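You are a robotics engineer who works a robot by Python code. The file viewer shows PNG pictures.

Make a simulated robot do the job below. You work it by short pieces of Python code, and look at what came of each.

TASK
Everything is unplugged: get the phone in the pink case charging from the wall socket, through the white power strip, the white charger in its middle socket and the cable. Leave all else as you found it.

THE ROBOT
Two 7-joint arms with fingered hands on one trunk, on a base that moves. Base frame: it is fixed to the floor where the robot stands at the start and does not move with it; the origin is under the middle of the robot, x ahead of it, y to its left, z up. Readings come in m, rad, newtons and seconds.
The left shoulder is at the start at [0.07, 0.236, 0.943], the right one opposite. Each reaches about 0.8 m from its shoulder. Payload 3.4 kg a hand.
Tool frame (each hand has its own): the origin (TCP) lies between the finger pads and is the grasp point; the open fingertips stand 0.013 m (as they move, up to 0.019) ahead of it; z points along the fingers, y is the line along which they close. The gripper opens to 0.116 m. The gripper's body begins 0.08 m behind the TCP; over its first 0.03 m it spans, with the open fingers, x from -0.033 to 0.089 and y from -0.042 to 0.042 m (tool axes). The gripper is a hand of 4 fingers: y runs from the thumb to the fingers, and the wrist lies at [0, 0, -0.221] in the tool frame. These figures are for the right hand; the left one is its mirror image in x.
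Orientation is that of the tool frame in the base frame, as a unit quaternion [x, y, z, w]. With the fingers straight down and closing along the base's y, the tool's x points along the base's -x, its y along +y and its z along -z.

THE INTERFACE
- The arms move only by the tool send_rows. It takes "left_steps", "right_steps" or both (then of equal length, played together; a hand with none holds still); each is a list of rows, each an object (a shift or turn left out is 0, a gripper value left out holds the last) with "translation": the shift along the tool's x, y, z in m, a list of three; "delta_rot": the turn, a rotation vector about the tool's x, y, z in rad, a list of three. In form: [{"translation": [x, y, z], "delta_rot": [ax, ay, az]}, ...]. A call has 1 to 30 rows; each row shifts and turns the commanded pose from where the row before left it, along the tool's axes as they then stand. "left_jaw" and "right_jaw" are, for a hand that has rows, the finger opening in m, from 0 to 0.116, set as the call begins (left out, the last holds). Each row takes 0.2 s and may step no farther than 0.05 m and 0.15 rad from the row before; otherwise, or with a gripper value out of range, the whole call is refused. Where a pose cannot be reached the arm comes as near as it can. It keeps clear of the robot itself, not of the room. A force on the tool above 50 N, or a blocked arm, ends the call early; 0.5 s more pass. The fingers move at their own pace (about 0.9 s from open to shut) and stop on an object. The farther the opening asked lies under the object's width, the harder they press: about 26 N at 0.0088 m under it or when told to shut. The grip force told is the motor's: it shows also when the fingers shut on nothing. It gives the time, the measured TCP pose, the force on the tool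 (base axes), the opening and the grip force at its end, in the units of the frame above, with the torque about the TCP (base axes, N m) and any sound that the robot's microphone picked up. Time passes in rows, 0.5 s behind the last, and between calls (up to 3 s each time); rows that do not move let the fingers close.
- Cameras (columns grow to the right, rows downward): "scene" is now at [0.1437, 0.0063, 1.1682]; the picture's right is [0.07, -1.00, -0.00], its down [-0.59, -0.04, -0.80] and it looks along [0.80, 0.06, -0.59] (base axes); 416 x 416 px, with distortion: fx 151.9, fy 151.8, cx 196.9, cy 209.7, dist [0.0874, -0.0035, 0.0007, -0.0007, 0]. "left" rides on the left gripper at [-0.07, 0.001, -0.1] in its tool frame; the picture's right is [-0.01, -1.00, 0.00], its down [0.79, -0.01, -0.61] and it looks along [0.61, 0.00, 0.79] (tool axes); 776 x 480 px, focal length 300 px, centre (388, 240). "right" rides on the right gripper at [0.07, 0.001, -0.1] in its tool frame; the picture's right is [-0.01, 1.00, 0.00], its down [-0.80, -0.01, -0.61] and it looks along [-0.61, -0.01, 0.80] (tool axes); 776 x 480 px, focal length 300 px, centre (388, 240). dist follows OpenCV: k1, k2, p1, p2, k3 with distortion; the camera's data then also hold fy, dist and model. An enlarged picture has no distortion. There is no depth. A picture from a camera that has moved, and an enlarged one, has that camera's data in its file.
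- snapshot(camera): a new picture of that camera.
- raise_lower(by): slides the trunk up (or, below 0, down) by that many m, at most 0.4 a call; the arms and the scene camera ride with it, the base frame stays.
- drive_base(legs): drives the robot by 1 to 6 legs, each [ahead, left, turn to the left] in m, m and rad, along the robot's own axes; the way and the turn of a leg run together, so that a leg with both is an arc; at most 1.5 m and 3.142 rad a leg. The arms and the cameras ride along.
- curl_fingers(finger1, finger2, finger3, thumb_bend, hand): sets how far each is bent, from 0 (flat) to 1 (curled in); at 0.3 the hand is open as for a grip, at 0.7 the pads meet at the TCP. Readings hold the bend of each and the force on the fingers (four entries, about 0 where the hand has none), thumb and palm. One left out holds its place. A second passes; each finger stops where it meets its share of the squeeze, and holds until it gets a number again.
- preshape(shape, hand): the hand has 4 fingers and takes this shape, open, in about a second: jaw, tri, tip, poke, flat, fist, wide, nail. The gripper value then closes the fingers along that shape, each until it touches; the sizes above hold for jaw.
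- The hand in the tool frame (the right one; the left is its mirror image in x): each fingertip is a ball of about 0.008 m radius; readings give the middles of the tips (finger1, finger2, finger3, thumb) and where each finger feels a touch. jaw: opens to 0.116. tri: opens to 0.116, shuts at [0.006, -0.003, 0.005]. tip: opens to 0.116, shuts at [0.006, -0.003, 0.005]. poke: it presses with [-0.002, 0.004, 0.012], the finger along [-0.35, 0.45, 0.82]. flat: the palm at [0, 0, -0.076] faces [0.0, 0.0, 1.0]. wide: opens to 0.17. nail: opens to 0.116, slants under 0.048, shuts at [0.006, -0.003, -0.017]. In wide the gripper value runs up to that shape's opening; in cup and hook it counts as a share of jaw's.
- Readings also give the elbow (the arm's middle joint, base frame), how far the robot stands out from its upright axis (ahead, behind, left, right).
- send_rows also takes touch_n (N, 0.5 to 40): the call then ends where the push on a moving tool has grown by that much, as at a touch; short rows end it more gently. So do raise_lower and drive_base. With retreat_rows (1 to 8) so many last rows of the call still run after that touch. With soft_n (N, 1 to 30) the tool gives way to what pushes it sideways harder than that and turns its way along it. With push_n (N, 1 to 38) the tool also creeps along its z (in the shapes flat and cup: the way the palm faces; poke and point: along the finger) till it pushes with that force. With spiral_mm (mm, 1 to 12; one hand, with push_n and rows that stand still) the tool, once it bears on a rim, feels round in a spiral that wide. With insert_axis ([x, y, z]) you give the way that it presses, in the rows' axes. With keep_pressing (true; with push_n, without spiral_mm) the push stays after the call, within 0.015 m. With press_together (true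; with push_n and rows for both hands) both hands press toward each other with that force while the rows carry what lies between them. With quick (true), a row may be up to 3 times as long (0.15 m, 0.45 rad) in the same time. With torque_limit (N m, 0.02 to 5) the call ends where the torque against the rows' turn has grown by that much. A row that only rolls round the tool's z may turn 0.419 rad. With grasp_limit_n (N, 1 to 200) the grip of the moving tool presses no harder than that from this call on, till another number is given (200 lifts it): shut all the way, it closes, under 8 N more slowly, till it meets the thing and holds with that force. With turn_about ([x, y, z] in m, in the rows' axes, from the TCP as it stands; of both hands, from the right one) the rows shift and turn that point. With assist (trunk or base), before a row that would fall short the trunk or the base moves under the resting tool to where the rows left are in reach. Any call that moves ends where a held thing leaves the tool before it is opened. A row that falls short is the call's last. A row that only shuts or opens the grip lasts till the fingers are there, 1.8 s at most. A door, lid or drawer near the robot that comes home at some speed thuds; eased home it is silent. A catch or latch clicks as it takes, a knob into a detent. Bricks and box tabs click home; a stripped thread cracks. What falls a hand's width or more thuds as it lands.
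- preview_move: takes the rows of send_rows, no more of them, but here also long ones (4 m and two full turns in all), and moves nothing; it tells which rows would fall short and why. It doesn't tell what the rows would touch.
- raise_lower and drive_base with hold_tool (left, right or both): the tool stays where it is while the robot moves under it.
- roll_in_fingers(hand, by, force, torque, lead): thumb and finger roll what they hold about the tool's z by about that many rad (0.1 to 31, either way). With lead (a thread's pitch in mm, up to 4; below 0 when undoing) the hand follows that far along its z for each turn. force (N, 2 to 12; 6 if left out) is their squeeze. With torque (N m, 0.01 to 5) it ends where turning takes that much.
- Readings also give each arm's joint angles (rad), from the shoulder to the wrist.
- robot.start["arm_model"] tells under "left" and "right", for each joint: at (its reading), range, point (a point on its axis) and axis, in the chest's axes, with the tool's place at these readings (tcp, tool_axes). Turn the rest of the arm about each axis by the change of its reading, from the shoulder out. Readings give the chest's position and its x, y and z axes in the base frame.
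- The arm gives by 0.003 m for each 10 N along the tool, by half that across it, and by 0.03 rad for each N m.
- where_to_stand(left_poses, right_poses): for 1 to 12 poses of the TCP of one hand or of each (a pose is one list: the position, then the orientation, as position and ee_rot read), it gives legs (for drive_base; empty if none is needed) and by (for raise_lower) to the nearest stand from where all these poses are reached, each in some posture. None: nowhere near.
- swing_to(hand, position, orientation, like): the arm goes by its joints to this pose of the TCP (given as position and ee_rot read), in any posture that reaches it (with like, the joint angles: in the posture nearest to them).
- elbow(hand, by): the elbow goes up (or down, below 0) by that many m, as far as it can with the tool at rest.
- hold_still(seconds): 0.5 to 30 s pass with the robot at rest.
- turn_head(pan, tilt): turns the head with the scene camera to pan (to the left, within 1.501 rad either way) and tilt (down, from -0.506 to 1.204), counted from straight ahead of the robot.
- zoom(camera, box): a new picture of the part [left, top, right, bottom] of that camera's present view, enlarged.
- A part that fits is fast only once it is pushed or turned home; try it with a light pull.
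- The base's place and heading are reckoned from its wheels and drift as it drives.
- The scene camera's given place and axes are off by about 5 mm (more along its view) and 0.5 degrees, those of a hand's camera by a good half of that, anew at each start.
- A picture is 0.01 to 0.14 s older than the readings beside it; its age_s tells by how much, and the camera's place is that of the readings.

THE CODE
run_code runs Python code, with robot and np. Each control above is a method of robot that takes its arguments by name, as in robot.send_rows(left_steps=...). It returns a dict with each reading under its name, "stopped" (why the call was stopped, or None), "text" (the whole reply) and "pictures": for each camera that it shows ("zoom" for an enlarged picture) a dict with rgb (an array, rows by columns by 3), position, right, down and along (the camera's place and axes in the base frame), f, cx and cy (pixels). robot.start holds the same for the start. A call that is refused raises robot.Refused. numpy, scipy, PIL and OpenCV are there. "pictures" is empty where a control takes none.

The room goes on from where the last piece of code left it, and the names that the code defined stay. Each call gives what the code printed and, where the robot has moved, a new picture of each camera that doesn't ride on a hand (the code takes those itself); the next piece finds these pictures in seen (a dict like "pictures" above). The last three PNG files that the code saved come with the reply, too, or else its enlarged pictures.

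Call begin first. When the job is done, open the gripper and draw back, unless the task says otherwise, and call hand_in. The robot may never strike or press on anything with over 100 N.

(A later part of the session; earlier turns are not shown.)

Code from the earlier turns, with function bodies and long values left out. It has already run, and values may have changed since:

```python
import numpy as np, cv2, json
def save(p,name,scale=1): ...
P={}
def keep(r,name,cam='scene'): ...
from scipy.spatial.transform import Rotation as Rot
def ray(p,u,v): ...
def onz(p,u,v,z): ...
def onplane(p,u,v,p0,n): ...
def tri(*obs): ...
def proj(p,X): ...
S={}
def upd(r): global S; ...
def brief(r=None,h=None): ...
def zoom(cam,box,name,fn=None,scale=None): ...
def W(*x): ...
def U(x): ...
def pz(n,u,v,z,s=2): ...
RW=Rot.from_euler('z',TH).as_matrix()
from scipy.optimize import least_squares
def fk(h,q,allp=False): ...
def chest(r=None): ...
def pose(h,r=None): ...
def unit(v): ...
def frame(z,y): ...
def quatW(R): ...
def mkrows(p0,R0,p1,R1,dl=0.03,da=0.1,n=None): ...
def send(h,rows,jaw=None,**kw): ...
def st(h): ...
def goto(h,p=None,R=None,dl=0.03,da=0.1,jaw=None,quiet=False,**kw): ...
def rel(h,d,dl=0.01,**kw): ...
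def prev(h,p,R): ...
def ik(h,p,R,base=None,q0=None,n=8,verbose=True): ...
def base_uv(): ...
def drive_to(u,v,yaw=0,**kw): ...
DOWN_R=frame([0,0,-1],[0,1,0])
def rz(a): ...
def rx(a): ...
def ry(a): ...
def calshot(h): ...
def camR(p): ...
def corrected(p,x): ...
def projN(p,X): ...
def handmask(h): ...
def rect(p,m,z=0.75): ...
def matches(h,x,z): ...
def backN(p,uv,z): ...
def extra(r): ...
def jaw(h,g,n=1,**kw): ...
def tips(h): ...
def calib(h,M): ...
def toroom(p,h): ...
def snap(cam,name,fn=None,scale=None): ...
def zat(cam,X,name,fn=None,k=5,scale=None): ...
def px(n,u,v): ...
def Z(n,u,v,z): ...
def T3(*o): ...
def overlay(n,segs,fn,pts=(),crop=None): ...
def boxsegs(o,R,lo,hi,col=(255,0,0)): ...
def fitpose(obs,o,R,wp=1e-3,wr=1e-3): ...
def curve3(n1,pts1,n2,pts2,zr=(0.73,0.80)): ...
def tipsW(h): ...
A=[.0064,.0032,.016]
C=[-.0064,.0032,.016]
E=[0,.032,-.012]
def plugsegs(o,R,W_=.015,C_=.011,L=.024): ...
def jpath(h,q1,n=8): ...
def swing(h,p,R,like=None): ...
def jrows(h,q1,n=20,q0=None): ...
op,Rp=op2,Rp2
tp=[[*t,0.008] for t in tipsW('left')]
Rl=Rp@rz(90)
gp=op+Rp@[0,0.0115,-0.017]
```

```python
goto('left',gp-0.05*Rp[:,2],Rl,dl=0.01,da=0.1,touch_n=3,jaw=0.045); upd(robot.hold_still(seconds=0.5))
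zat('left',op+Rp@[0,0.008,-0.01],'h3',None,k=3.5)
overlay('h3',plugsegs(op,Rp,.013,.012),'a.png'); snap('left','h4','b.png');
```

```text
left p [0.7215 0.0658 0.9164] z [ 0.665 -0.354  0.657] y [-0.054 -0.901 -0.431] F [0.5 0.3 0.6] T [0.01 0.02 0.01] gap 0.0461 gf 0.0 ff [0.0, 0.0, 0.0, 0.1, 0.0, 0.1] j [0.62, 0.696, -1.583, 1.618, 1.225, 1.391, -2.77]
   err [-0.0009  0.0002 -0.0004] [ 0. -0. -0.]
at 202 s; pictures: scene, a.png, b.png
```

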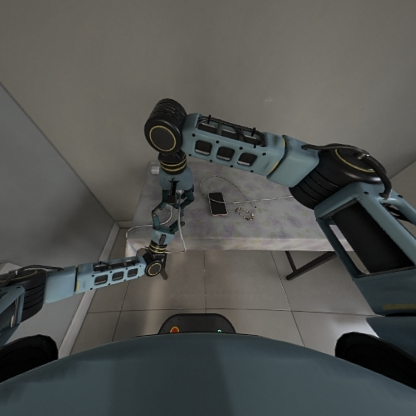

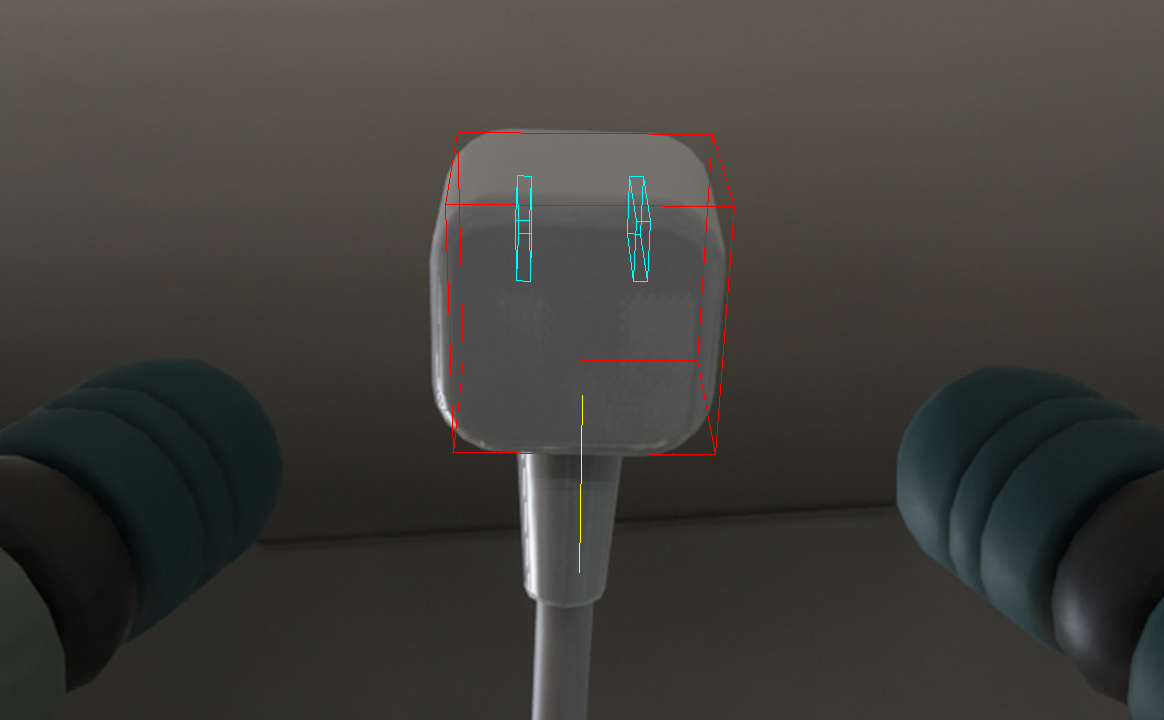

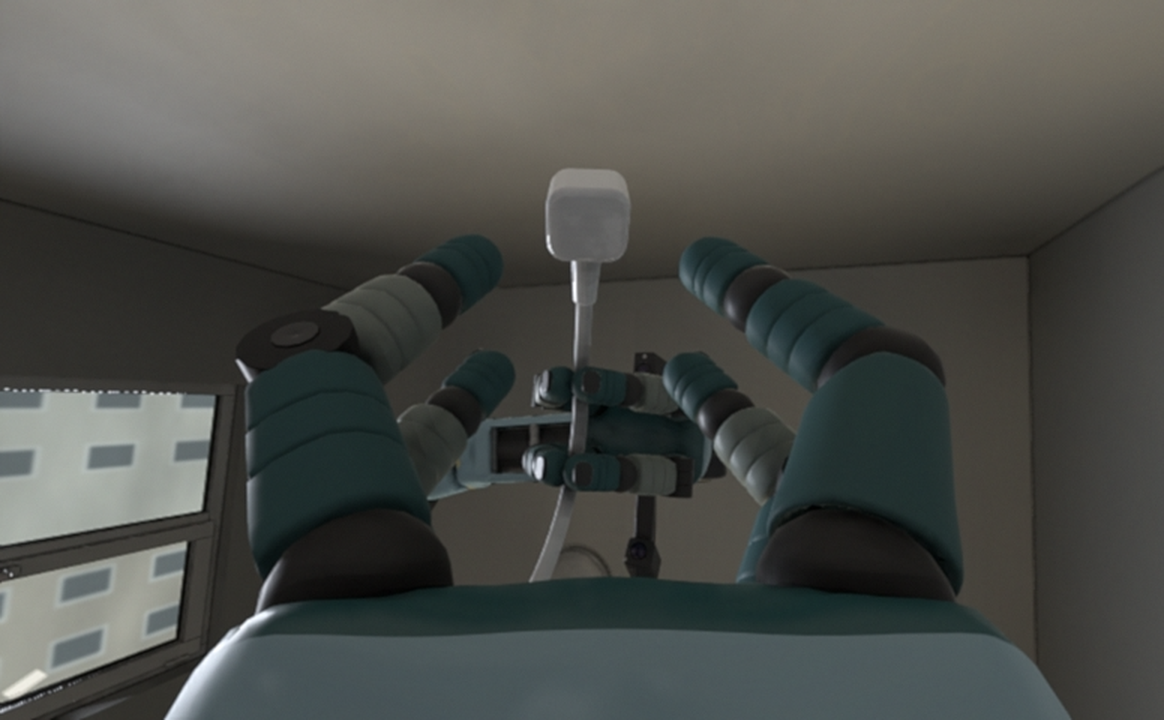

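```python
from scipy.spatial import ConvexHull
def rbox(W_,C_,z0,z1,r,b,off=(0,0)):
    pts=[]
    for sx in (-1,1):
        for sy in (-1,1):
            for a in np.linspace(0,np.pi/2,7):
                for e in np.linspace(0,np.pi/2,4):
                    rr=r-b+b*np.cos(e); xy=[off[0]+sx*(W_-r+rr*np.cos(a)),off[1]+sy*(C_-r+rr*np.sin(a))]
                    pts.append(xy+[z1-b+b*np.sin(e)]); pts.append(xy+[z0+b-b*np.sin(e)])
    return np.array(pts)
def projP(n,X):
    p=P[n]; d=(X-p['position'])@camR(p); uv=np.stack([p['cx']+p['f']*d[...,0]/d[...,2],p['cy']+p['f']*d[...,1]/d[...,2]],-1)
    return (uv+.5)*p['s']-.5
def sildist(n,X,pts):
    H=ConvexHull(projP(n,X)).equations; return (np.array(pts,float)@H[:,:2].T+H[:,2]).max(1)
def fitsil(sil,obs,o,R,model,dims=None,wp=1e-3,wr=1e-3,lines=()):
    d0=np.array(dims if dims is not None else [])
    def f(x):
        o2=o+x[:3]; R2=R@Rot.from_rotvec(x[3:6]).as_matrix(); X=o2+model(*(d0+x[6:]))@R2.T; out=[]
        for n,pts in sil.items(): out+=list(sildist(n,X,pts))
        for n,u,v,m in obs: out+=list(projP(n,o2+R2@np.array(m))-[u,v])
        for n,u,v,m1,m2 in lines:
            a=projP(n,o2+R2@np.array(m1)); b=projP(n,o2+R2@np.array(m2)); t=unit(b-a); out.append(t[0]*(v-a[1])-t[1]*(u-a[0]))
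        return np.r_[out,x[:3]*1000*wp,x[3:6]*57*wr,x[6:]*1000*0.3]
    s=least_squares(f,np.zeros(6+len(d0)),x_scale=[.001]*3+[.02]*3+[.001]*len(d0),diff_step=None)
    print('res',s.fun[:-6-len(d0)].round(1)); cov=np.linalg.inv(s.jac.T@s.jac); print('sd(2px)',2*np.sqrt(np.diag(cov)))
    return o+s.x[:3],R@Rot.from_rotvec(s.x[3:6]).as_matrix(),d0+s.x[6:]
def hullsegs(n,X,col=(255,0,0)):
    H=ConvexHull(projP(n,X)); v=H.vertices; return [(X[v[i]],X[v[(i+1)%len(v)]],col) for i in range(len(v))]
sil={'h3':[(520,129),(580,130),(650,134),(468,138),(440,210),(430,300),(432,380),(450,432),(485,452),(650,455),(700,432),(718,370),(727,270),(712,185),(693,148)],
     'h1':[(640,182),(760,187),(575,200),(550,270),(538,470),(560,545),(620,567),(760,570),(815,548),(838,450),(850,340),(832,245),(808,203)]}
op2,Rp2,dm=fitsil(sil,[('h3',566,590,E),('h2',578,553,A),('h2',444,497,C)],op,Rp,lambda W_,C_,L,r,b:rbox(W_,C_,-L,0,r,b),[.013,.012,.024,.006,.002])
print(op2,Rp2,dm, Rp.T@(op2-op),Rot.from_matrix(Rp.T@Rp2).as_rotvec(degrees=True))
```

```text
res [  2.2   3.6   2.5   3.5  -1.7   3.    1.6   2.8   3.7  -0.4   0.5   1.4
   0.5  -0.6   1.7  -0.4  -1.9  -7.   -7.8   2.1  -0.7  -1.1  -0.5  -1.
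  -2.7  -3.1   2.    0.2  -2.3 -15.8   3.8  -1.    0.8  -3.5]
sd(2px) [0.0001 0.0001 0.0001 0.0074 0.0039 0.0053 0.0001 0.0001 0.0004 0.0002
 0.0004]
[0.7751 0.0447 0.9522] [[ 0.0252 -0.7678  0.6401]
 [ 0.8975 -0.2646 -0.3527]
 [ 0.4402  0.5834  0.6825]] [0.0135 0.0126 0.0275 0.0058 0.0046] [-0.0007 -0.0006 -0.0013] [-1.9588  0.6356  1.6061]
at 202 s; pictures: none, as the robot has not moved
```

```python
op2,Rp2,dm=fitsil(sil,[('h2',578,553,A),('h2',444,497,C)],op,Rp,lambda W_,C_,L,r,b:rbox(W_,C_,-L,0,r,b),[.013,.012,.024,.006,.002],lines=[('h3',566,590,[0,0,-.012],[0,.03,-.012]),('h3',569,460,[0,0,-.012],[0,.03,-.012]),('h1',530,375,[0,0,-.012],[0,.03,-.012]),('h1',345,369,[0,0,-.012],[0,.03,-.012])])
print(op2,Rp2,dm, Rp.T@(op2-op),Rot.from_matrix(Rp.T@Rp2).as_rotvec(degrees=True))
print('boot end',Rp2.T@(onplane(*px('h3',566,590),op2+Rp2@[0,0,-.012],Rp2[:,2])-op2),Rp2.T@(T3(('h3',566,590),('h1',305,368))[0]-op2))
op,Rp=op2,Rp2
PM=rbox(dm[0],dm[1],-dm[2],0,dm[3],dm[4]); PDM=dm
Rl=Rp@rz(90); gp=op+Rp@[0,0.0125,-0.0125-0.0045]
goto('left',gp,Rl,dl=0.004,touch_n=3,jaw=0.04); upd(robot.hold_still(seconds=0.5))
zat('left',gp,'h3',None,k=2.5); zat('right',op,'h2',None,k=3)
tp=[[*t,0.008] for t in tipsW('left')]
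overlay('h3',hullsegs('h3',op+PM@Rp.T)+plugsegs(op,Rp)[12:],'a.png',pts=tp);overlay('h2',hullsegs('h2',op+PM@Rp.T)+plugsegs(op,Rp)[12:],'b.png',pts=tp);
```

```text
res [  1.9   1.8  -1.2   2.8  -2.5   2.8   3.5   3.8   1.8   1.1   0.6  -0.1
   1.   -0.2   0.4   0.9  -2.5  -3.3  -6.5   2.9  -0.   -2.9  -1.1  -1.2
  -2.6  -0.3   1.1  -0.4   4.7  -1.3   1.8  -3.9   4.    3.8 -10.5  -6.5]
sd(2px) [0.0001 0.0001 0.0001 0.0078 0.004  0.0046 0.0001 0.0001 0.0004 0.0002
 0.0004]
[0.7754 0.0448 0.9519] [[ 0.0462 -0.7514  0.6582]
 [ 0.9018 -0.2521 -0.3511]
 [ 0.4297  0.6098  0.666 ]] [0.0135 0.0126 0.0279 0.006  0.005 ] [-0.0008 -0.001  -0.0012] [-0.5865  0.3409  0.2663]
boot end [-0.0004  0.0346 -0.012 ] [-0.0005  0.0331 -0.0145]
left p [0.7547 0.0472 0.949 ] z [ 0.661 -0.352  0.663] y [-0.049 -0.902 -0.429] F [-0.2 -0.1  0.5] T [0.01 0.   0.03] gap 0.0394 gf 0.0 ff [0.0, 0.0, 0.1, 0.0, 0.0, 0.1] j [0.679, 0.654, -1.524, 1.618, 1.272, 1.293, -2.779]
   err [-0.0002 -0.0004  0.0008] [-0.     0.005 -0.001]
at 205 s; pictures: scene, a.png, b.png
```

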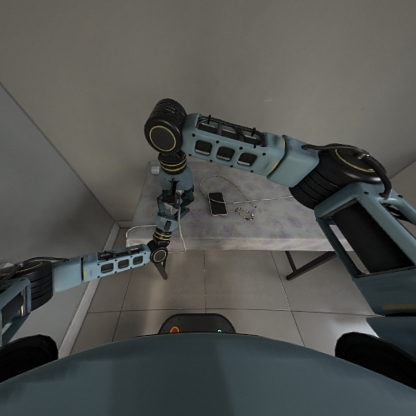

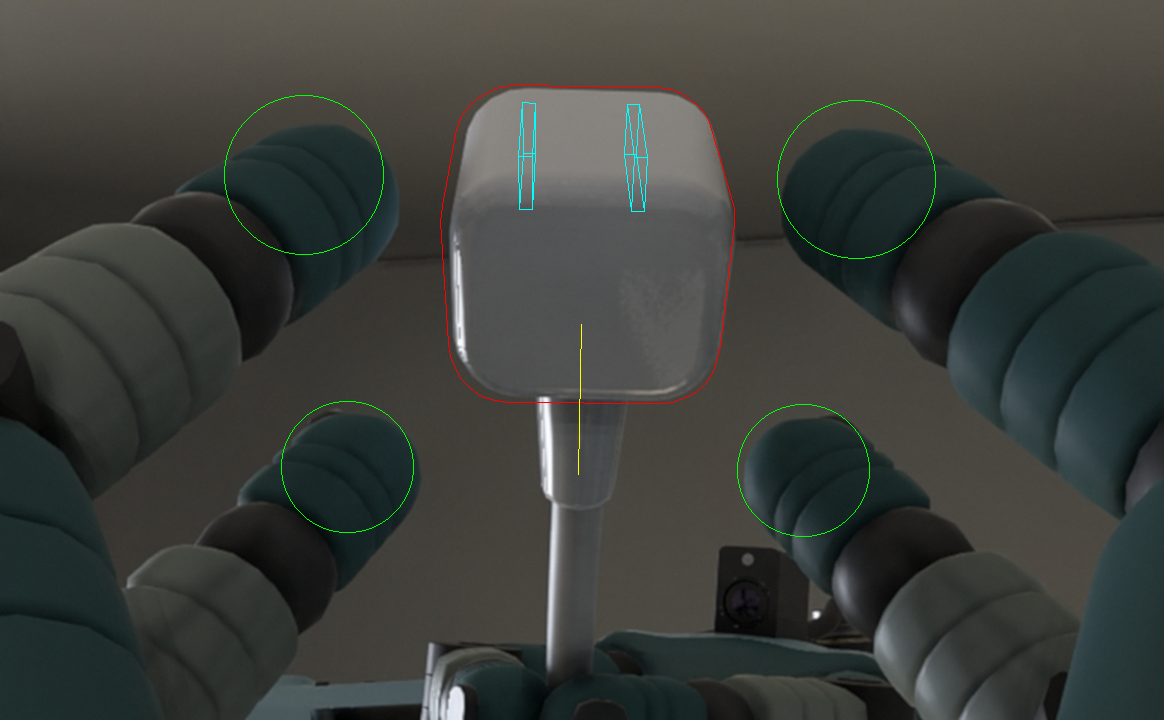

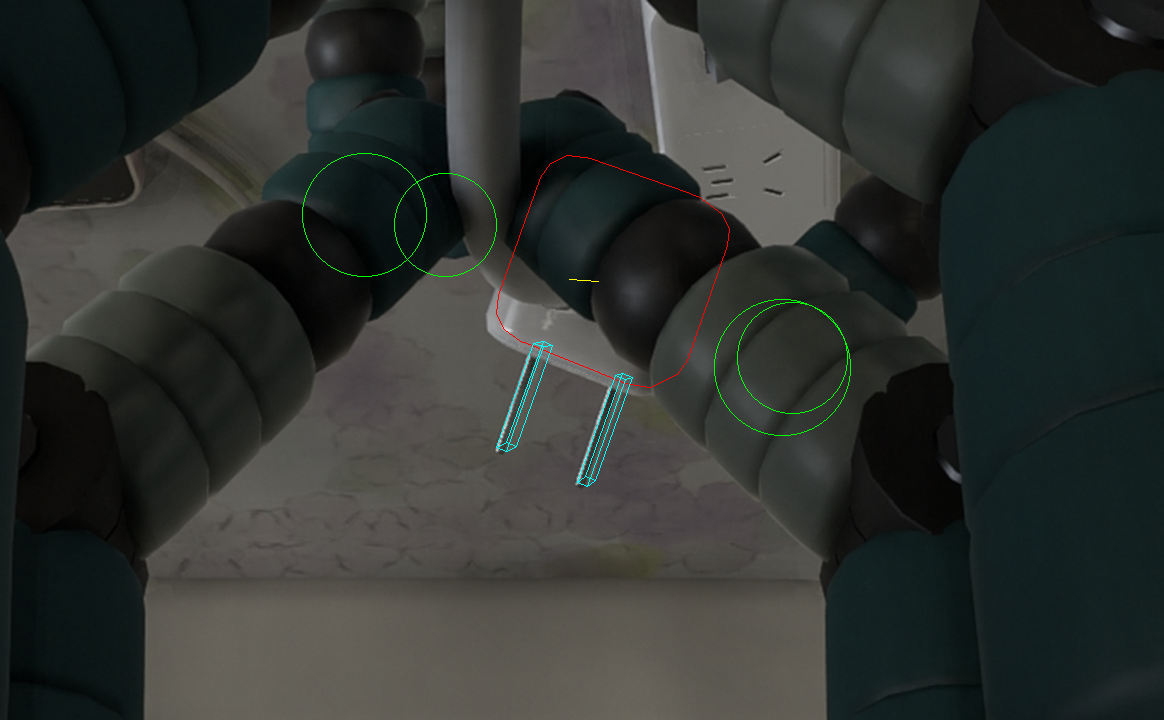

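```python
def touch(h): print([l for l in S['text'].split('\n') if l.startswith(h+'_touch')])
jaw('left',0.0,8,grasp_limit_n=5); st('left'); tips('left'); touch('left')
jaw('left',0.0,5,grasp_limit_n=14); st('left'); tips('left'); touch('left')
zat('left',gp,'h3',None,k=2.5); zat('right',op,'h2',None,k=3)
tp=[[*t,0.008] for t in tipsW('left')]
overlay('h3',hullsegs('h3',op+PM@Rp.T)+plugsegs(op,Rp)[12:],'a.png',pts=tp);overlay('h2',hullsegs('h2',op+PM@Rp.T)+plugsegs(op,Rp)[12:],'b.png',pts=tp);
```

```text
left p [0.7548 0.0468 0.9493] z [ 0.661 -0.352  0.663] y [-0.049 -0.902 -0.429] F [ 0.3 -0.  -0.4] T [-0.01 -0.    0.01] gap 0.0205 gf 5.1 ff [3.0, 4.6, 4.2, 0.0, 3.1, 0.0] j [0.679, 0.654, -1.522, 1.618, 1.272, 1.292, -2.78]
left jaw gap 0.0205 bend [0.62, 0.68, 0.68, 0.61] [[-0.0193, 0.0208, 0.0041], [0.0193, 0.0123, 0.0049], [0.0185, -0.0107, 0.0031], [-0.0193, -0.0205, 0.0042]]
['left_touch: [[-0.0191, 0.014, 0.0042], [0.0192, 0.0061, 0.0053], [0.0189, -0.0044, 0.0046], [-0.0193, -0.0139, 0.0035]]']
left p [0.7547 0.0469 0.9493] z [ 0.661 -0.352  0.663] y [-0.049 -0.902 -0.429] F [-0.3 -0.8 -0.7] T [ 0.05 -0.03  0.  ] gap 0.0202 gf 14.0 ff [11.7, 12.3, 11.4, 0.0, 12.1, 0.1] j [0.679, 0.654, -1.522, 1.618, 1.272, 1.293, -2.78]
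left jaw gap 0.0202 bend [0.62, 0.68, 0.69, 0.61] [[-0.019, 0.021, 0.0039], [0.0192, 0.011, 0.0043], [0.0184, -0.0096, 0.0039], [-0.0189, -0.0193, 0.0039]]
['left_touch: [[-0.0191, 0.0148, 0.0042], [0.0197, 0.0064, 0.0047], [0.0184, -0.0057, 0.0055], [-0.0187, -0.0139, 0.0031]]']
at 209 s; pictures: scene, a.png, b.png
```

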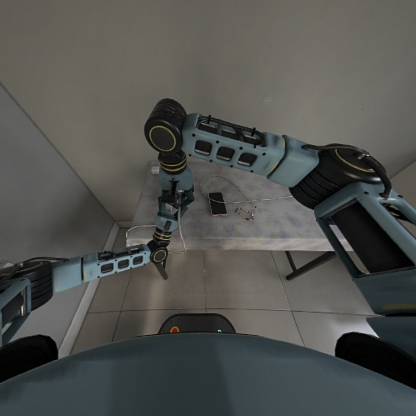

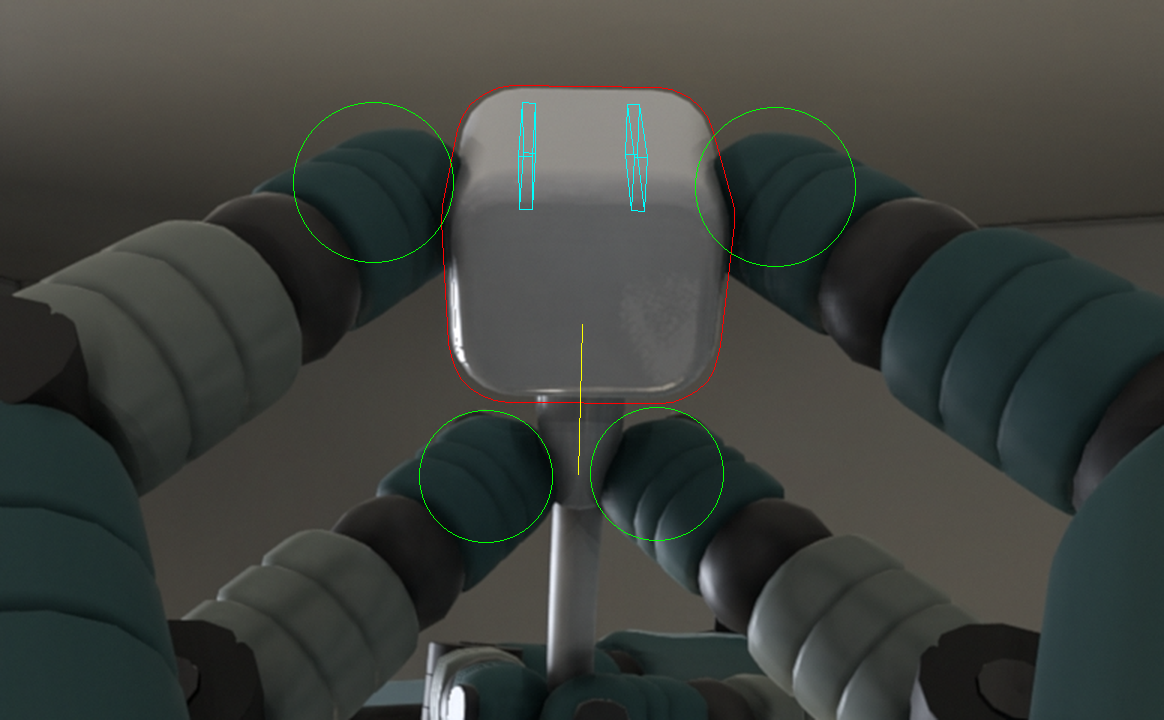

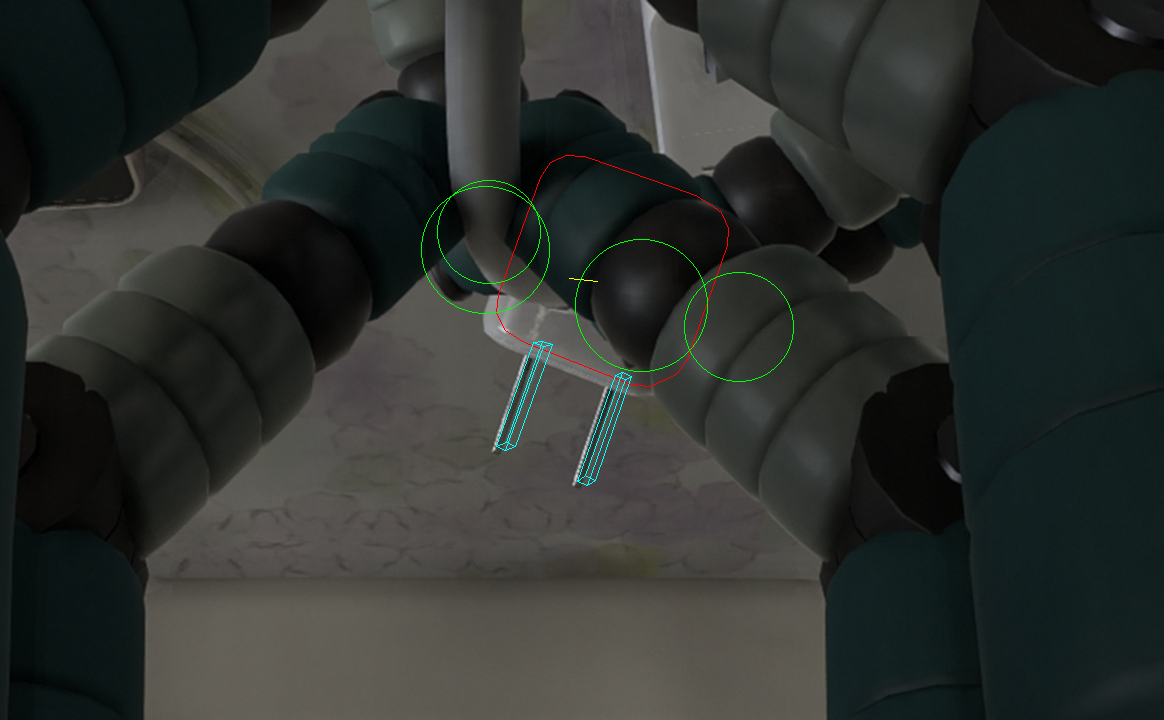

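```python
jaw('left',0.0,3,grasp_limit_n=18); st('left'); tips('left')
jaw('right',0.035,5,grasp_limit_n=200); st('right')
rel('right',[0,0,0.05],dl=0.01,touch_n=4)
goto('right',[0.72,-0.10,1.05],None,dl=0.02,touch_n=4)
st('left')
zat('left',gp,'h3','a.png',k=2.5); snap('right','h4','b.png'); zat('scene',[0.70,0.1,0.86],'h7','c.png',k=2.5);
```

```text
left p [0.7547 0.0469 0.9492] z [ 0.661 -0.352  0.663] y [-0.049 -0.902 -0.429] F [-0.5 -0.8  0.3] T [0.01 0.   0.02] gap 0.0202 gf 18.3 ff [15.7, 15.8, 14.6, 0.0, 16.2, 0.0] j [0.679, 0.654, -1.522, 1.618, 1.272, 1.293, -2.78]
left jaw gap 0.0202 bend [0.62, 0.68, 0.69, 0.61] [[-0.0197, 0.0186, 0.0035], [0.0192, 0.011, 0.0043], [0.0184, -0.0096, 0.0039], [-0.0196, -0.0188, 0.0025]]
right p [0.6907 0.0288 0.9853] z [ 0.093 -0.004 -0.996] y [ 0.017  1.    -0.002] F [0.7 1.3 1. ] T [-0.01 -0.01  0.02] gap 0.036 gf 0.0 ff [0.0, 0.0, 0.0, 0.0, 0.0, 0.0] j [1.602, 0.11, -1.367, 1.538, 1.499, -1.77, -0.143]
right p [0.689  0.03   1.0346] z [ 0.093 -0.004 -0.996] y [ 0.017  1.    -0.002] F [ 1.  -0.7  0.2] T [ 0.01 -0.03  0.01] gap 0.036 gf 0.1 ff [0.1, 0.0, 0.0, 0.0, 0.0, 0.0] j [1.724, 0.094, -1.351, 1.484, 1.609, -1.803, -0.157]
right p [ 0.7223 -0.1006  1.0466] z [ 0.093 -0.004 -0.996] y [ 0.017  1.    -0.002] F [ 0.6  0.  -0.2] T [ 0.02 -0.01  0.03] gap 0.036 gf 0.1 ff [0.0, 0.0, 0.0, 0.0, 0.1, 0.0] j [1.766, 0.501, -1.379, 1.676, 1.684, -1.801, -0.361]
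   err [ 0.0023 -0.0006 -0.0034] [0. 0. 0.]
left p [0.7543 0.0467 0.9477] z [ 0.66  -0.353  0.664] y [-0.047 -0.901 -0.432] F [0.8 0.4 0.9] T [-0.01 -0.02 -0.02] gap 0.0202 gf 18.2 ff [15.7, 16.3, 14.9, 0.0, 16.3, 0.1] j [0.677, 0.649, -1.525, 1.606, 1.267, 1.299, -2.775]
at 220 s; pictures: scene, a.png, b.png, c.png
```

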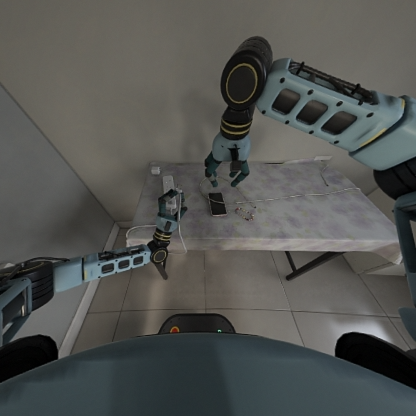

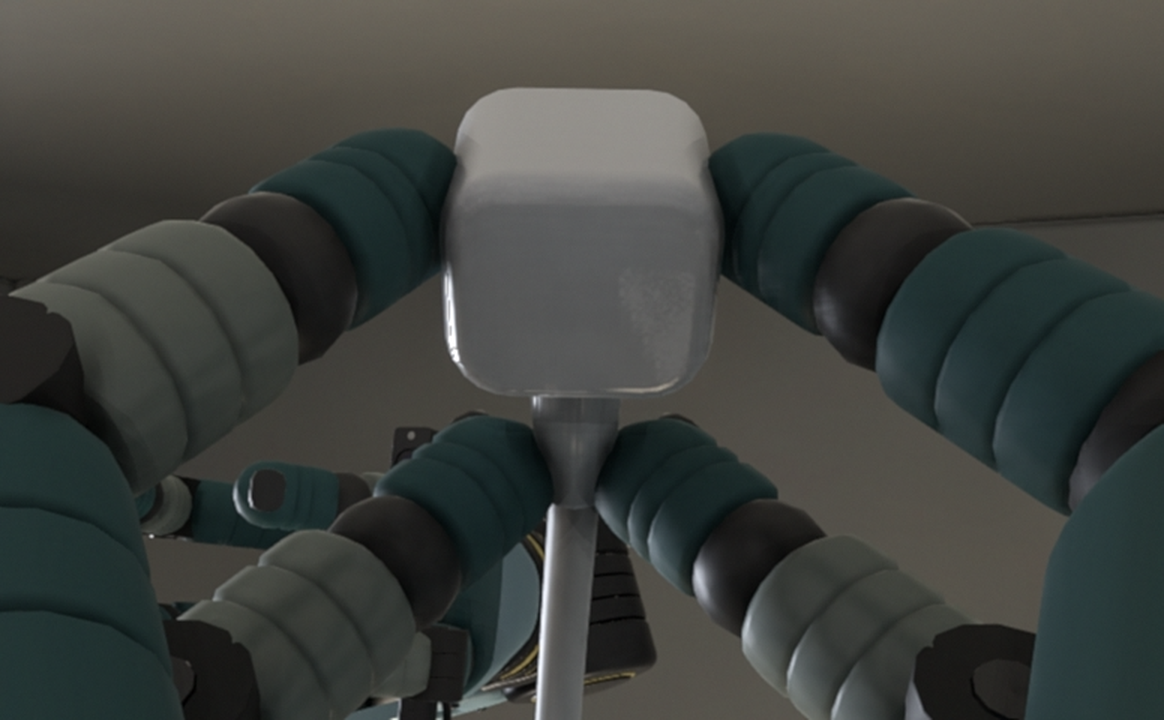

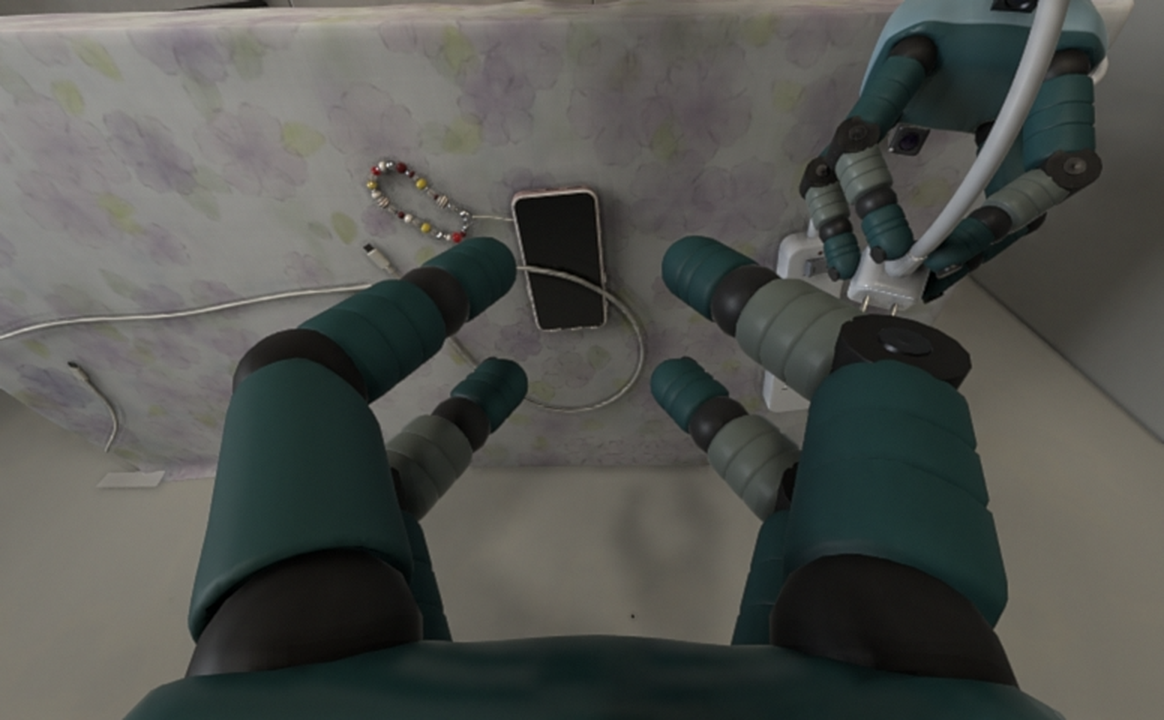

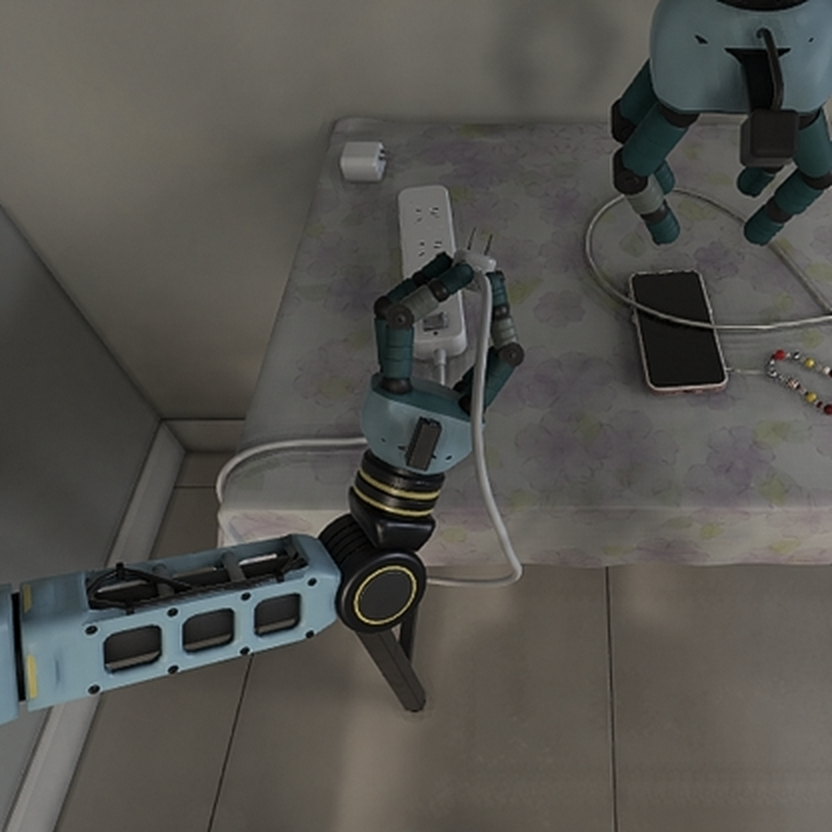

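```python
Rm=frame([1,0,-0.15],np.cross([1,0,0],[0,-1,0])); print(Rm.round(2))
s=ik('left',[0.80,0.13,0.90],Rm,q0=[0.6,0.65,-1.3,2.0,-0.9,-0.84,-1.64],n=1); q1=s[0][1]; jpath('left',q1)
print(robot.preview_move(left_steps=jrows('left',q1,30))['text'])
Rwall=frame([0,1,0],[-1,0,0]); print(Rwall)
for base in ((0.25,-0.025,0,1.0),(0.32,-0.0,0,0.95),(0.36,0.0,0,0.9),(0.34,0.0,0.3,0.95),(0.36,0.0,0,1.0)):
    print(base); ik('left',[0.6,0.725,0.61],Rwall,base,n=8)
```

```text
[[ 0.   -0.15  0.99]
 [-1.    0.    0.  ]
 [-0.   -0.99 -0.15]]
  margin 0.41 [ 0.39  0.77 -1.    2.11 -0.65 -1.09 -1.71] elbow [0.42 0.39 0.94]
tcp [0.75 0.05 0.95] cam [0.75 0.1  0.84] wrist [0.61 0.13 0.8 ] elbow [0.47 0.36 0.95]
tcp [ 0.72 -0.02  0.94] cam [0.73 0.06 0.84] wrist [0.6  0.12 0.82] elbow [0.47 0.36 0.95]
tcp [ 0.69 -0.06  0.92] cam [0.72 0.03 0.83] wrist [0.6  0.12 0.83] elbow [0.46 0.36 0.94]
tcp [ 0.68 -0.09  0.88] cam [0.71 0.03 0.82] wrist [0.6  0.12 0.85] elbow [0.45 0.37 0.94]
tcp [ 0.69 -0.08  0.85] cam [0.71 0.04 0.82] wrist [0.59 0.12 0.87] elbow [0.45 0.37 0.94]
tcp [ 0.71 -0.06  0.82] cam [0.72 0.07 0.82] wrist [0.59 0.12 0.88] elbow [0.44 0.38 0.94]
tcp [ 0.75 -0.01  0.82] cam [0.72 0.11 0.84] wrist [0.59 0.12 0.9 ] elbow [0.43 0.38 0.94]
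tcp [0.78 0.06 0.85] cam [0.72 0.16 0.87] wrist [0.59 0.13 0.92] elbow [0.43 0.38 0.94]
tcp [0.8  0.13 0.9 ] cam [0.7  0.21 0.91] wrist [0.58 0.13 0.93] elbow [0.42 0.39 0.94]
every row is in reach
left fingertips at the last pose, as now bent (base frame): [[0.818, -0.008, 0.878], [0.812, -0.046, 0.886], [0.815, -0.046, 0.907], [0.822, -0.009, 0.916]]
[[ 0. -1.  0.]
 [ 0.  0.  1.]
 [-1.  0.  0.]]
(0.25, -0.025, 0, 1.0)
  margin 0.64 [0.32 0.33 0.73 0.67 1.17 0.87 0.6 ] elbow [0.42 0.32 0.77]
  margin 0.44 [ 0.22  0.5   0.22  0.67 -1.4  -1.05 -2.57] elbow [0.4  0.35 0.78]
  margin 0.40 [ 0.85  0.26  2.17  0.67  2.28 -0.8  -1.92] elbow [0.5  0.3  0.82]
(0.32, -0.0, 0, 0.95)
  margin 0.59 [-0.11  0.19  0.69  1.38  1.66  0.87  0.2 ] elbow [0.38 0.31 0.68]
  margin 0.16 [ 0.18 -0.05  1.09  1.38 -2.01 -0.54 -2.85] elbow [0.45 0.25 0.68]
  margin 0.38 [ 0.97 -0.03  2.1   1.38  1.93 -0.57 -1.38] elbow [0.61 0.25 0.78]
(0.36, 0.0, 0, 0.9)
  margin 0.54 [-0.25  0.14  0.77  1.67  1.85  0.83 -0.01] elbow [0.38 0.29 0.64]
  margin 0.19 [ 0.44 -0.21  1.47  1.67 -2.45 -0.15 -2.72] elbow [0.55 0.21 0.65]
  margin 0.31 [ 1.01 -0.1   2.06  1.67  1.59 -0.48 -0.99] elbow [0.65 0.24 0.74]
(0.34, 0.0, 0.3, 0.95)
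  margin 0.63 [0.09 0.23 0.26 1.24 1.64 0.96 0.21] elbow [0.36 0.33 0.69]
  margin 0.10 [ 0.07  0.38  0.07  1.24 -1.3  -1.09 -2.9 ] elbow [0.35 0.36 0.7 ]
  margin 0.20 [ 1.14 -0.2   2.17  1.24  1.83 -0.75 -1.56] elbow [0.57 0.29 0.82]
  margin 0.21 [ 0.38 -0.19  0.94  1.24  0.75  0.53  0.45] elbow [0.45 0.25 0.7 ]
  margin 0.07 [ 0.12  0.14  0.38  1.24 -1.63 -0.87 -2.93] elbow [0.38 0.31 0.69]
(0.36, 0.0, 0, 1.0)
  margin 0.59 [-0.17  0.19  0.69  1.24  1.54  0.86  0.45] elbow [0.4  0.31 0.74]
  margin 0.31 [-0.21  0.24  0.62  1.24 -1.53 -0.91 -2.69] elbow [0.4  0.32 0.74]
  margin 0.42 [ 0.8   0.02  2.12  1.24  2.04 -0.63 -1.37] elbow [0.61 0.27 0.8 ]
  margin 0.38 [ 0.09 -0.02  1.12  1.24  0.95  0.57  0.6 ] elbow [0.47 0.26 0.73]
at 220 s; pictures: scene
```

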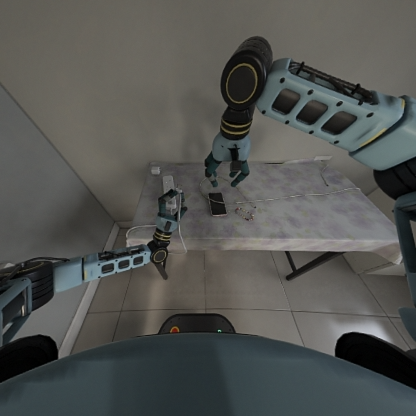

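```python
goto('right',[0.70,-0.36,1.06],DOWN_R,quiet=True)
r=upd(robot.raise_lower(by=0.05)); extra(r)
rows=jrows('left',q1,30)
send('left',rows[:15],touch_n=6); st('left'); zat('scene',[0.70,0.1,0.86],'h7','a.png',k=2.5)
```

```text
left p [ 0.685  -0.0854  0.8939] z [ 0.4   -0.913 -0.08 ] y [-0.46  -0.124 -0.879] F [-0.1  0.6 -0.7] T [ 0.03 -0.04  0.  ] gap 0.0178 gf 17.5 ff [13.7, 0.0, 0.0, 0.0, 13.9, 0.0] j [0.833, 0.742, -1.611, 1.862, 1.239, 0.267, -3.009]
at 234 s; pictures: scene, a.png
```

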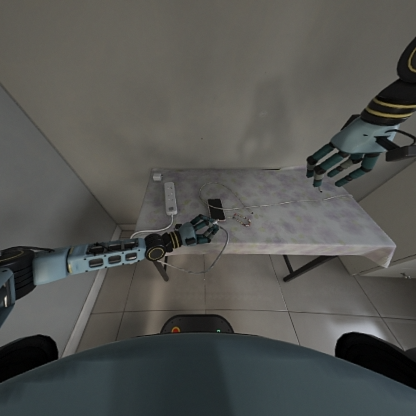

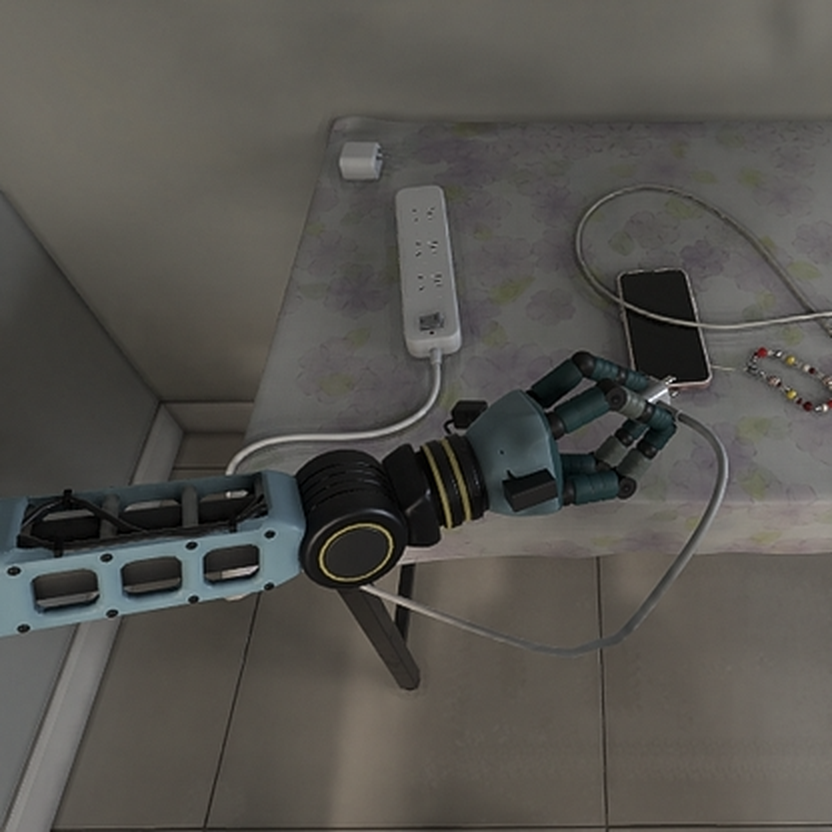

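```python
tips('left'); touch('left')
p,R=pose('left'); zat('left',p,'k1','a.png',k=2.5); zat('scene',p,'k2','b.png',k=6)
```

```text
left jaw gap 0.0178 bend [0.65, 0.72, 0.73, 0.62] [[-0.0186, 0.0162, 0.0032], [0.0189, 0.0049, 0.0019], [0.0185, -0.0024, 0.0011], [-0.0194, -0.0162, 0.0029]]
['left_touch: [[-0.0184, 0.0136, 0.0031], -, -, [-0.0188, -0.0143, 0.0029]]']
at 234 s; pictures: a.png, b.png
```

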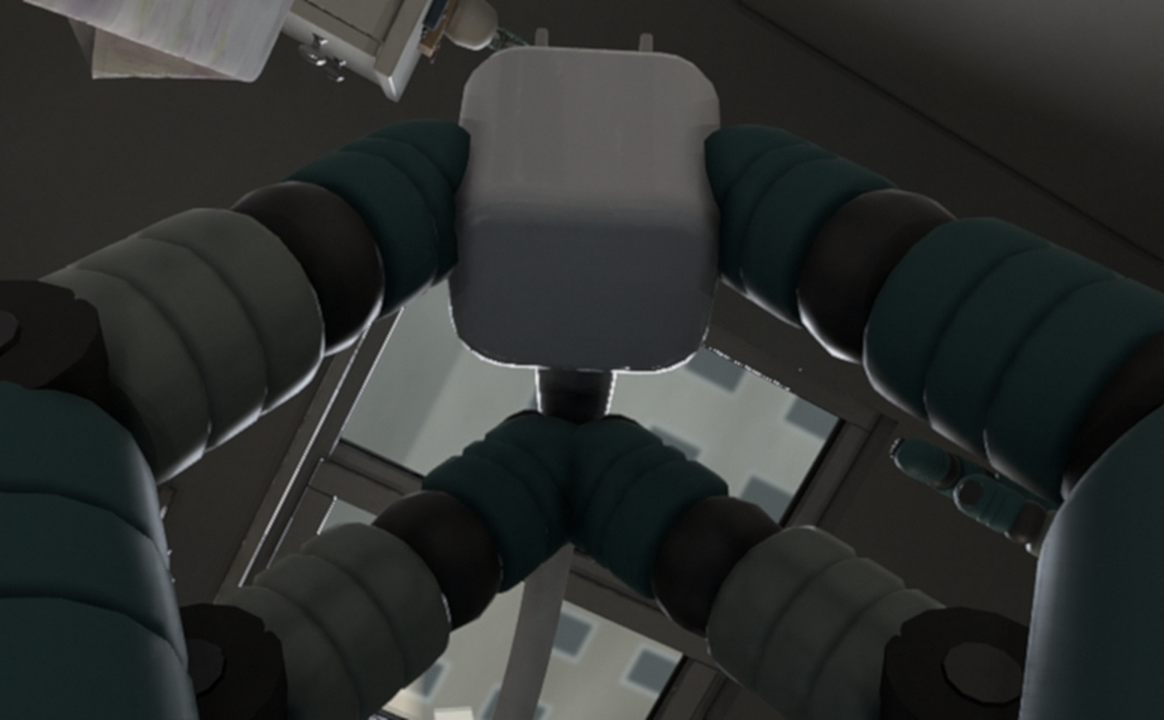

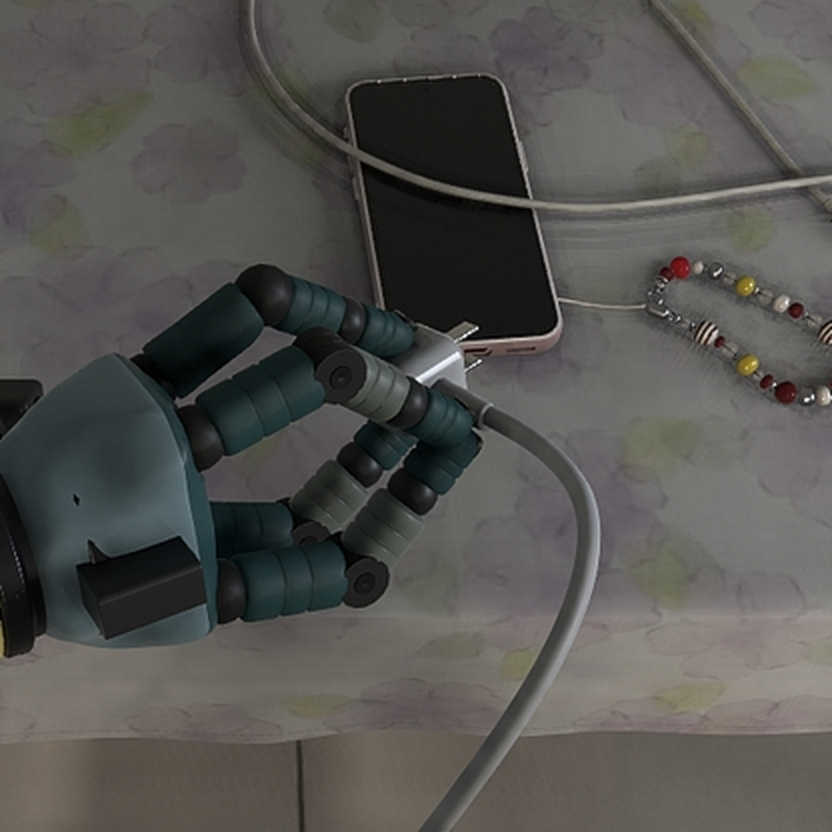

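```python
PM=rbox(.013,.012,-.026,0,.006,.003)
Tp,TR=pose('left')
o0=Tp+TR@[-0.014,0,0.017]; R0=TR@ry(-15)@rz(-90)
sil={'k1':[(520,47),(580,49),(660,53),(480,62),(463,100),(449,280),(455,325),(480,357),(520,367),(640,372),(690,357),(712,310),(719,105),(705,68)]}
obs=[('k1',542,29,[.00635,-.0032,.016]),('k1',646,34,[-.00635,-.0032,.016])]
for sg in (1,-1):
    obs=[('k1',542,29,[sg*.00635,-.0032,.016]),('k1',646,34,[-sg*.00635,-.0032,.016])]
    o1,R1,_=fitsil(sil,obs,o0,R0,lambda:PM,wp=0.05,wr=0.05)
    print(sg,TR.T@(o1-Tp),Rot.from_matrix(TR.T@R1@rz(90)).as_rotvec(degrees=True),'pinch in plug',R1.T@(Tp+TR@[-.019,0,.003]-o1))
```

```text
res [   0.7    1.1    1.5    5.3    5.9    3.7    2.8    4.7    5.4    3.7
    3.5    4.9    6.3    7.8  105.2    8.1 -104.6   -2.6]
sd(2px) [0.0001 0.0004 0.0001 0.0094 0.0066 0.0163]
1 [-0.0169 -0.0007  0.02  ] [  2.556  -12.3232   1.5179] pinch in plug [-0.0001 -0.0057 -0.0161]
res [-2.1 -2.  -2.3  1.9  2.6  0.7 -0.4 -0.4  0.2 -0.6 -2.1  0.1  3.   3.7
 -1.7  0.1  2.4 -0. ]
sd(2px) [0.0001 0.0004 0.0001 0.0091 0.0063 0.0161]
-1 [-0.0181 -0.0007  0.0172] [  2.5242 -12.1757   1.0395] pinch in plug [-0.0001 -0.0038 -0.0137]
at 234 s; pictures: none, as the robot has not moved
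```

```python
PLUG=(TR.T@(o1-Tp),TR.T@R1)
p,R=pose('left')
goto('left',p+[0,0.06,0.07],R@rz(-8),dl=0.015,grasp_limit_n=14); tips('left')
q0=np.array(S['left_joint angles']); qa=q0.copy(); qa[5]=-0.35; qa[6]=-2.85
qb=q0.copy(); qb[4:]=[0.3,-0.55,-2.3]
qc=q0.copy(); qc[4:]=[-0.5,-1.0,-1.7]
c,C=chest(); 
for q in (q0,qa,qb,qc):
    p,R=fk('left',q); print(U(c+C@p),(RW.T@C@R).T.round(2).tolist())
rows=jrows('left',qa,8)+jrows('left',qb,10,qa)+jrows('left',qc,12,qb)
print(robot.preview_move(left_steps=rows)['text'])
```

```text
left p [ 0.6866 -0.026   0.9631] z [ 0.399 -0.914 -0.077] y [-0.564 -0.178 -0.806] F [ 0.3  0.7 -1.6] T [ 0.02 -0.03  0.  ] gap 0.0174 gf 13.6 ff [11.1, 0.1, 0.0, 0.1, 11.0, 0.0] j [0.937, 1.023, -1.559, 2.103, 1.009, 0.197, -2.52]
   err [ 0.0016 -0.0006 -0.0008] [-0.002 -0.002 -0.002]
left jaw gap 0.0174 bend [0.65, 0.72, 0.73, 0.62] [[-0.0197, 0.0168, 0.0032], [0.0189, 0.0049, 0.0019], [0.0191, -0.0036, 0.0022], [-0.0179, -0.0161, 0.0026]]
[ 0.6834 -0.0242  0.9666] [[-0.72, -0.37, 0.58], [-0.56, -0.18, -0.81], [0.4, -0.91, -0.08]]
[0.6664 0.0132 0.8543] [[-0.81, -0.54, 0.24], [-0.49, 0.4, -0.78], [0.32, -0.74, -0.58]]
[0.7267 0.0633 0.8476] [[-0.69, -0.72, -0.05], [-0.42, 0.45, -0.79], [0.6, -0.52, -0.61]]
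[0.8101 0.1498 0.9393] [[-0.19, -0.93, -0.32], [-0.15, 0.34, -0.93], [0.97, -0.13, -0.2]]
every row is in reach
left fingertips at the last pose, as now bent (base frame): [[0.834, 0.014, 0.927], [0.82, -0.023, 0.926], [0.821, -0.026, 0.933], [0.836, 0.001, 0.957]]
at 236 s; pictures: scene
```

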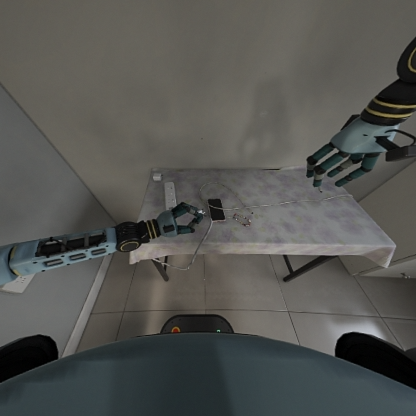

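```python
send('left',rows); st('left'); tips('left')
p,R=pose('left'); zat('left',p,'k1','a.png',k=2.5); zat('scene',[0.70,0.1,0.86],'h7','b.png',k=2.5);
```

```text
left p [0.8116 0.1499 0.9385] z [ 0.971 -0.127 -0.203] y [-0.149  0.341 -0.928] F [-0.5 -0.8 -1.3] T [ 0.03 -0.03 -0.02] gap 0.0174 gf 14.0 ff [11.9, 0.0, 0.0, 0.0, 11.1, 0.0] j [0.639, 0.995, -1.227, 2.11, -0.508, -0.934, -1.861]
left jaw gap 0.0174 bend [0.64, 0.72, 0.73, 0.62] [[-0.0197, 0.0168, 0.0032], [0.0189, 0.0049, 0.0019], [0.0191, -0.0036, 0.0022], [-0.0179, -0.0161, 0.0026]]
at 242 s; pictures: scene, a.png, b.png
```

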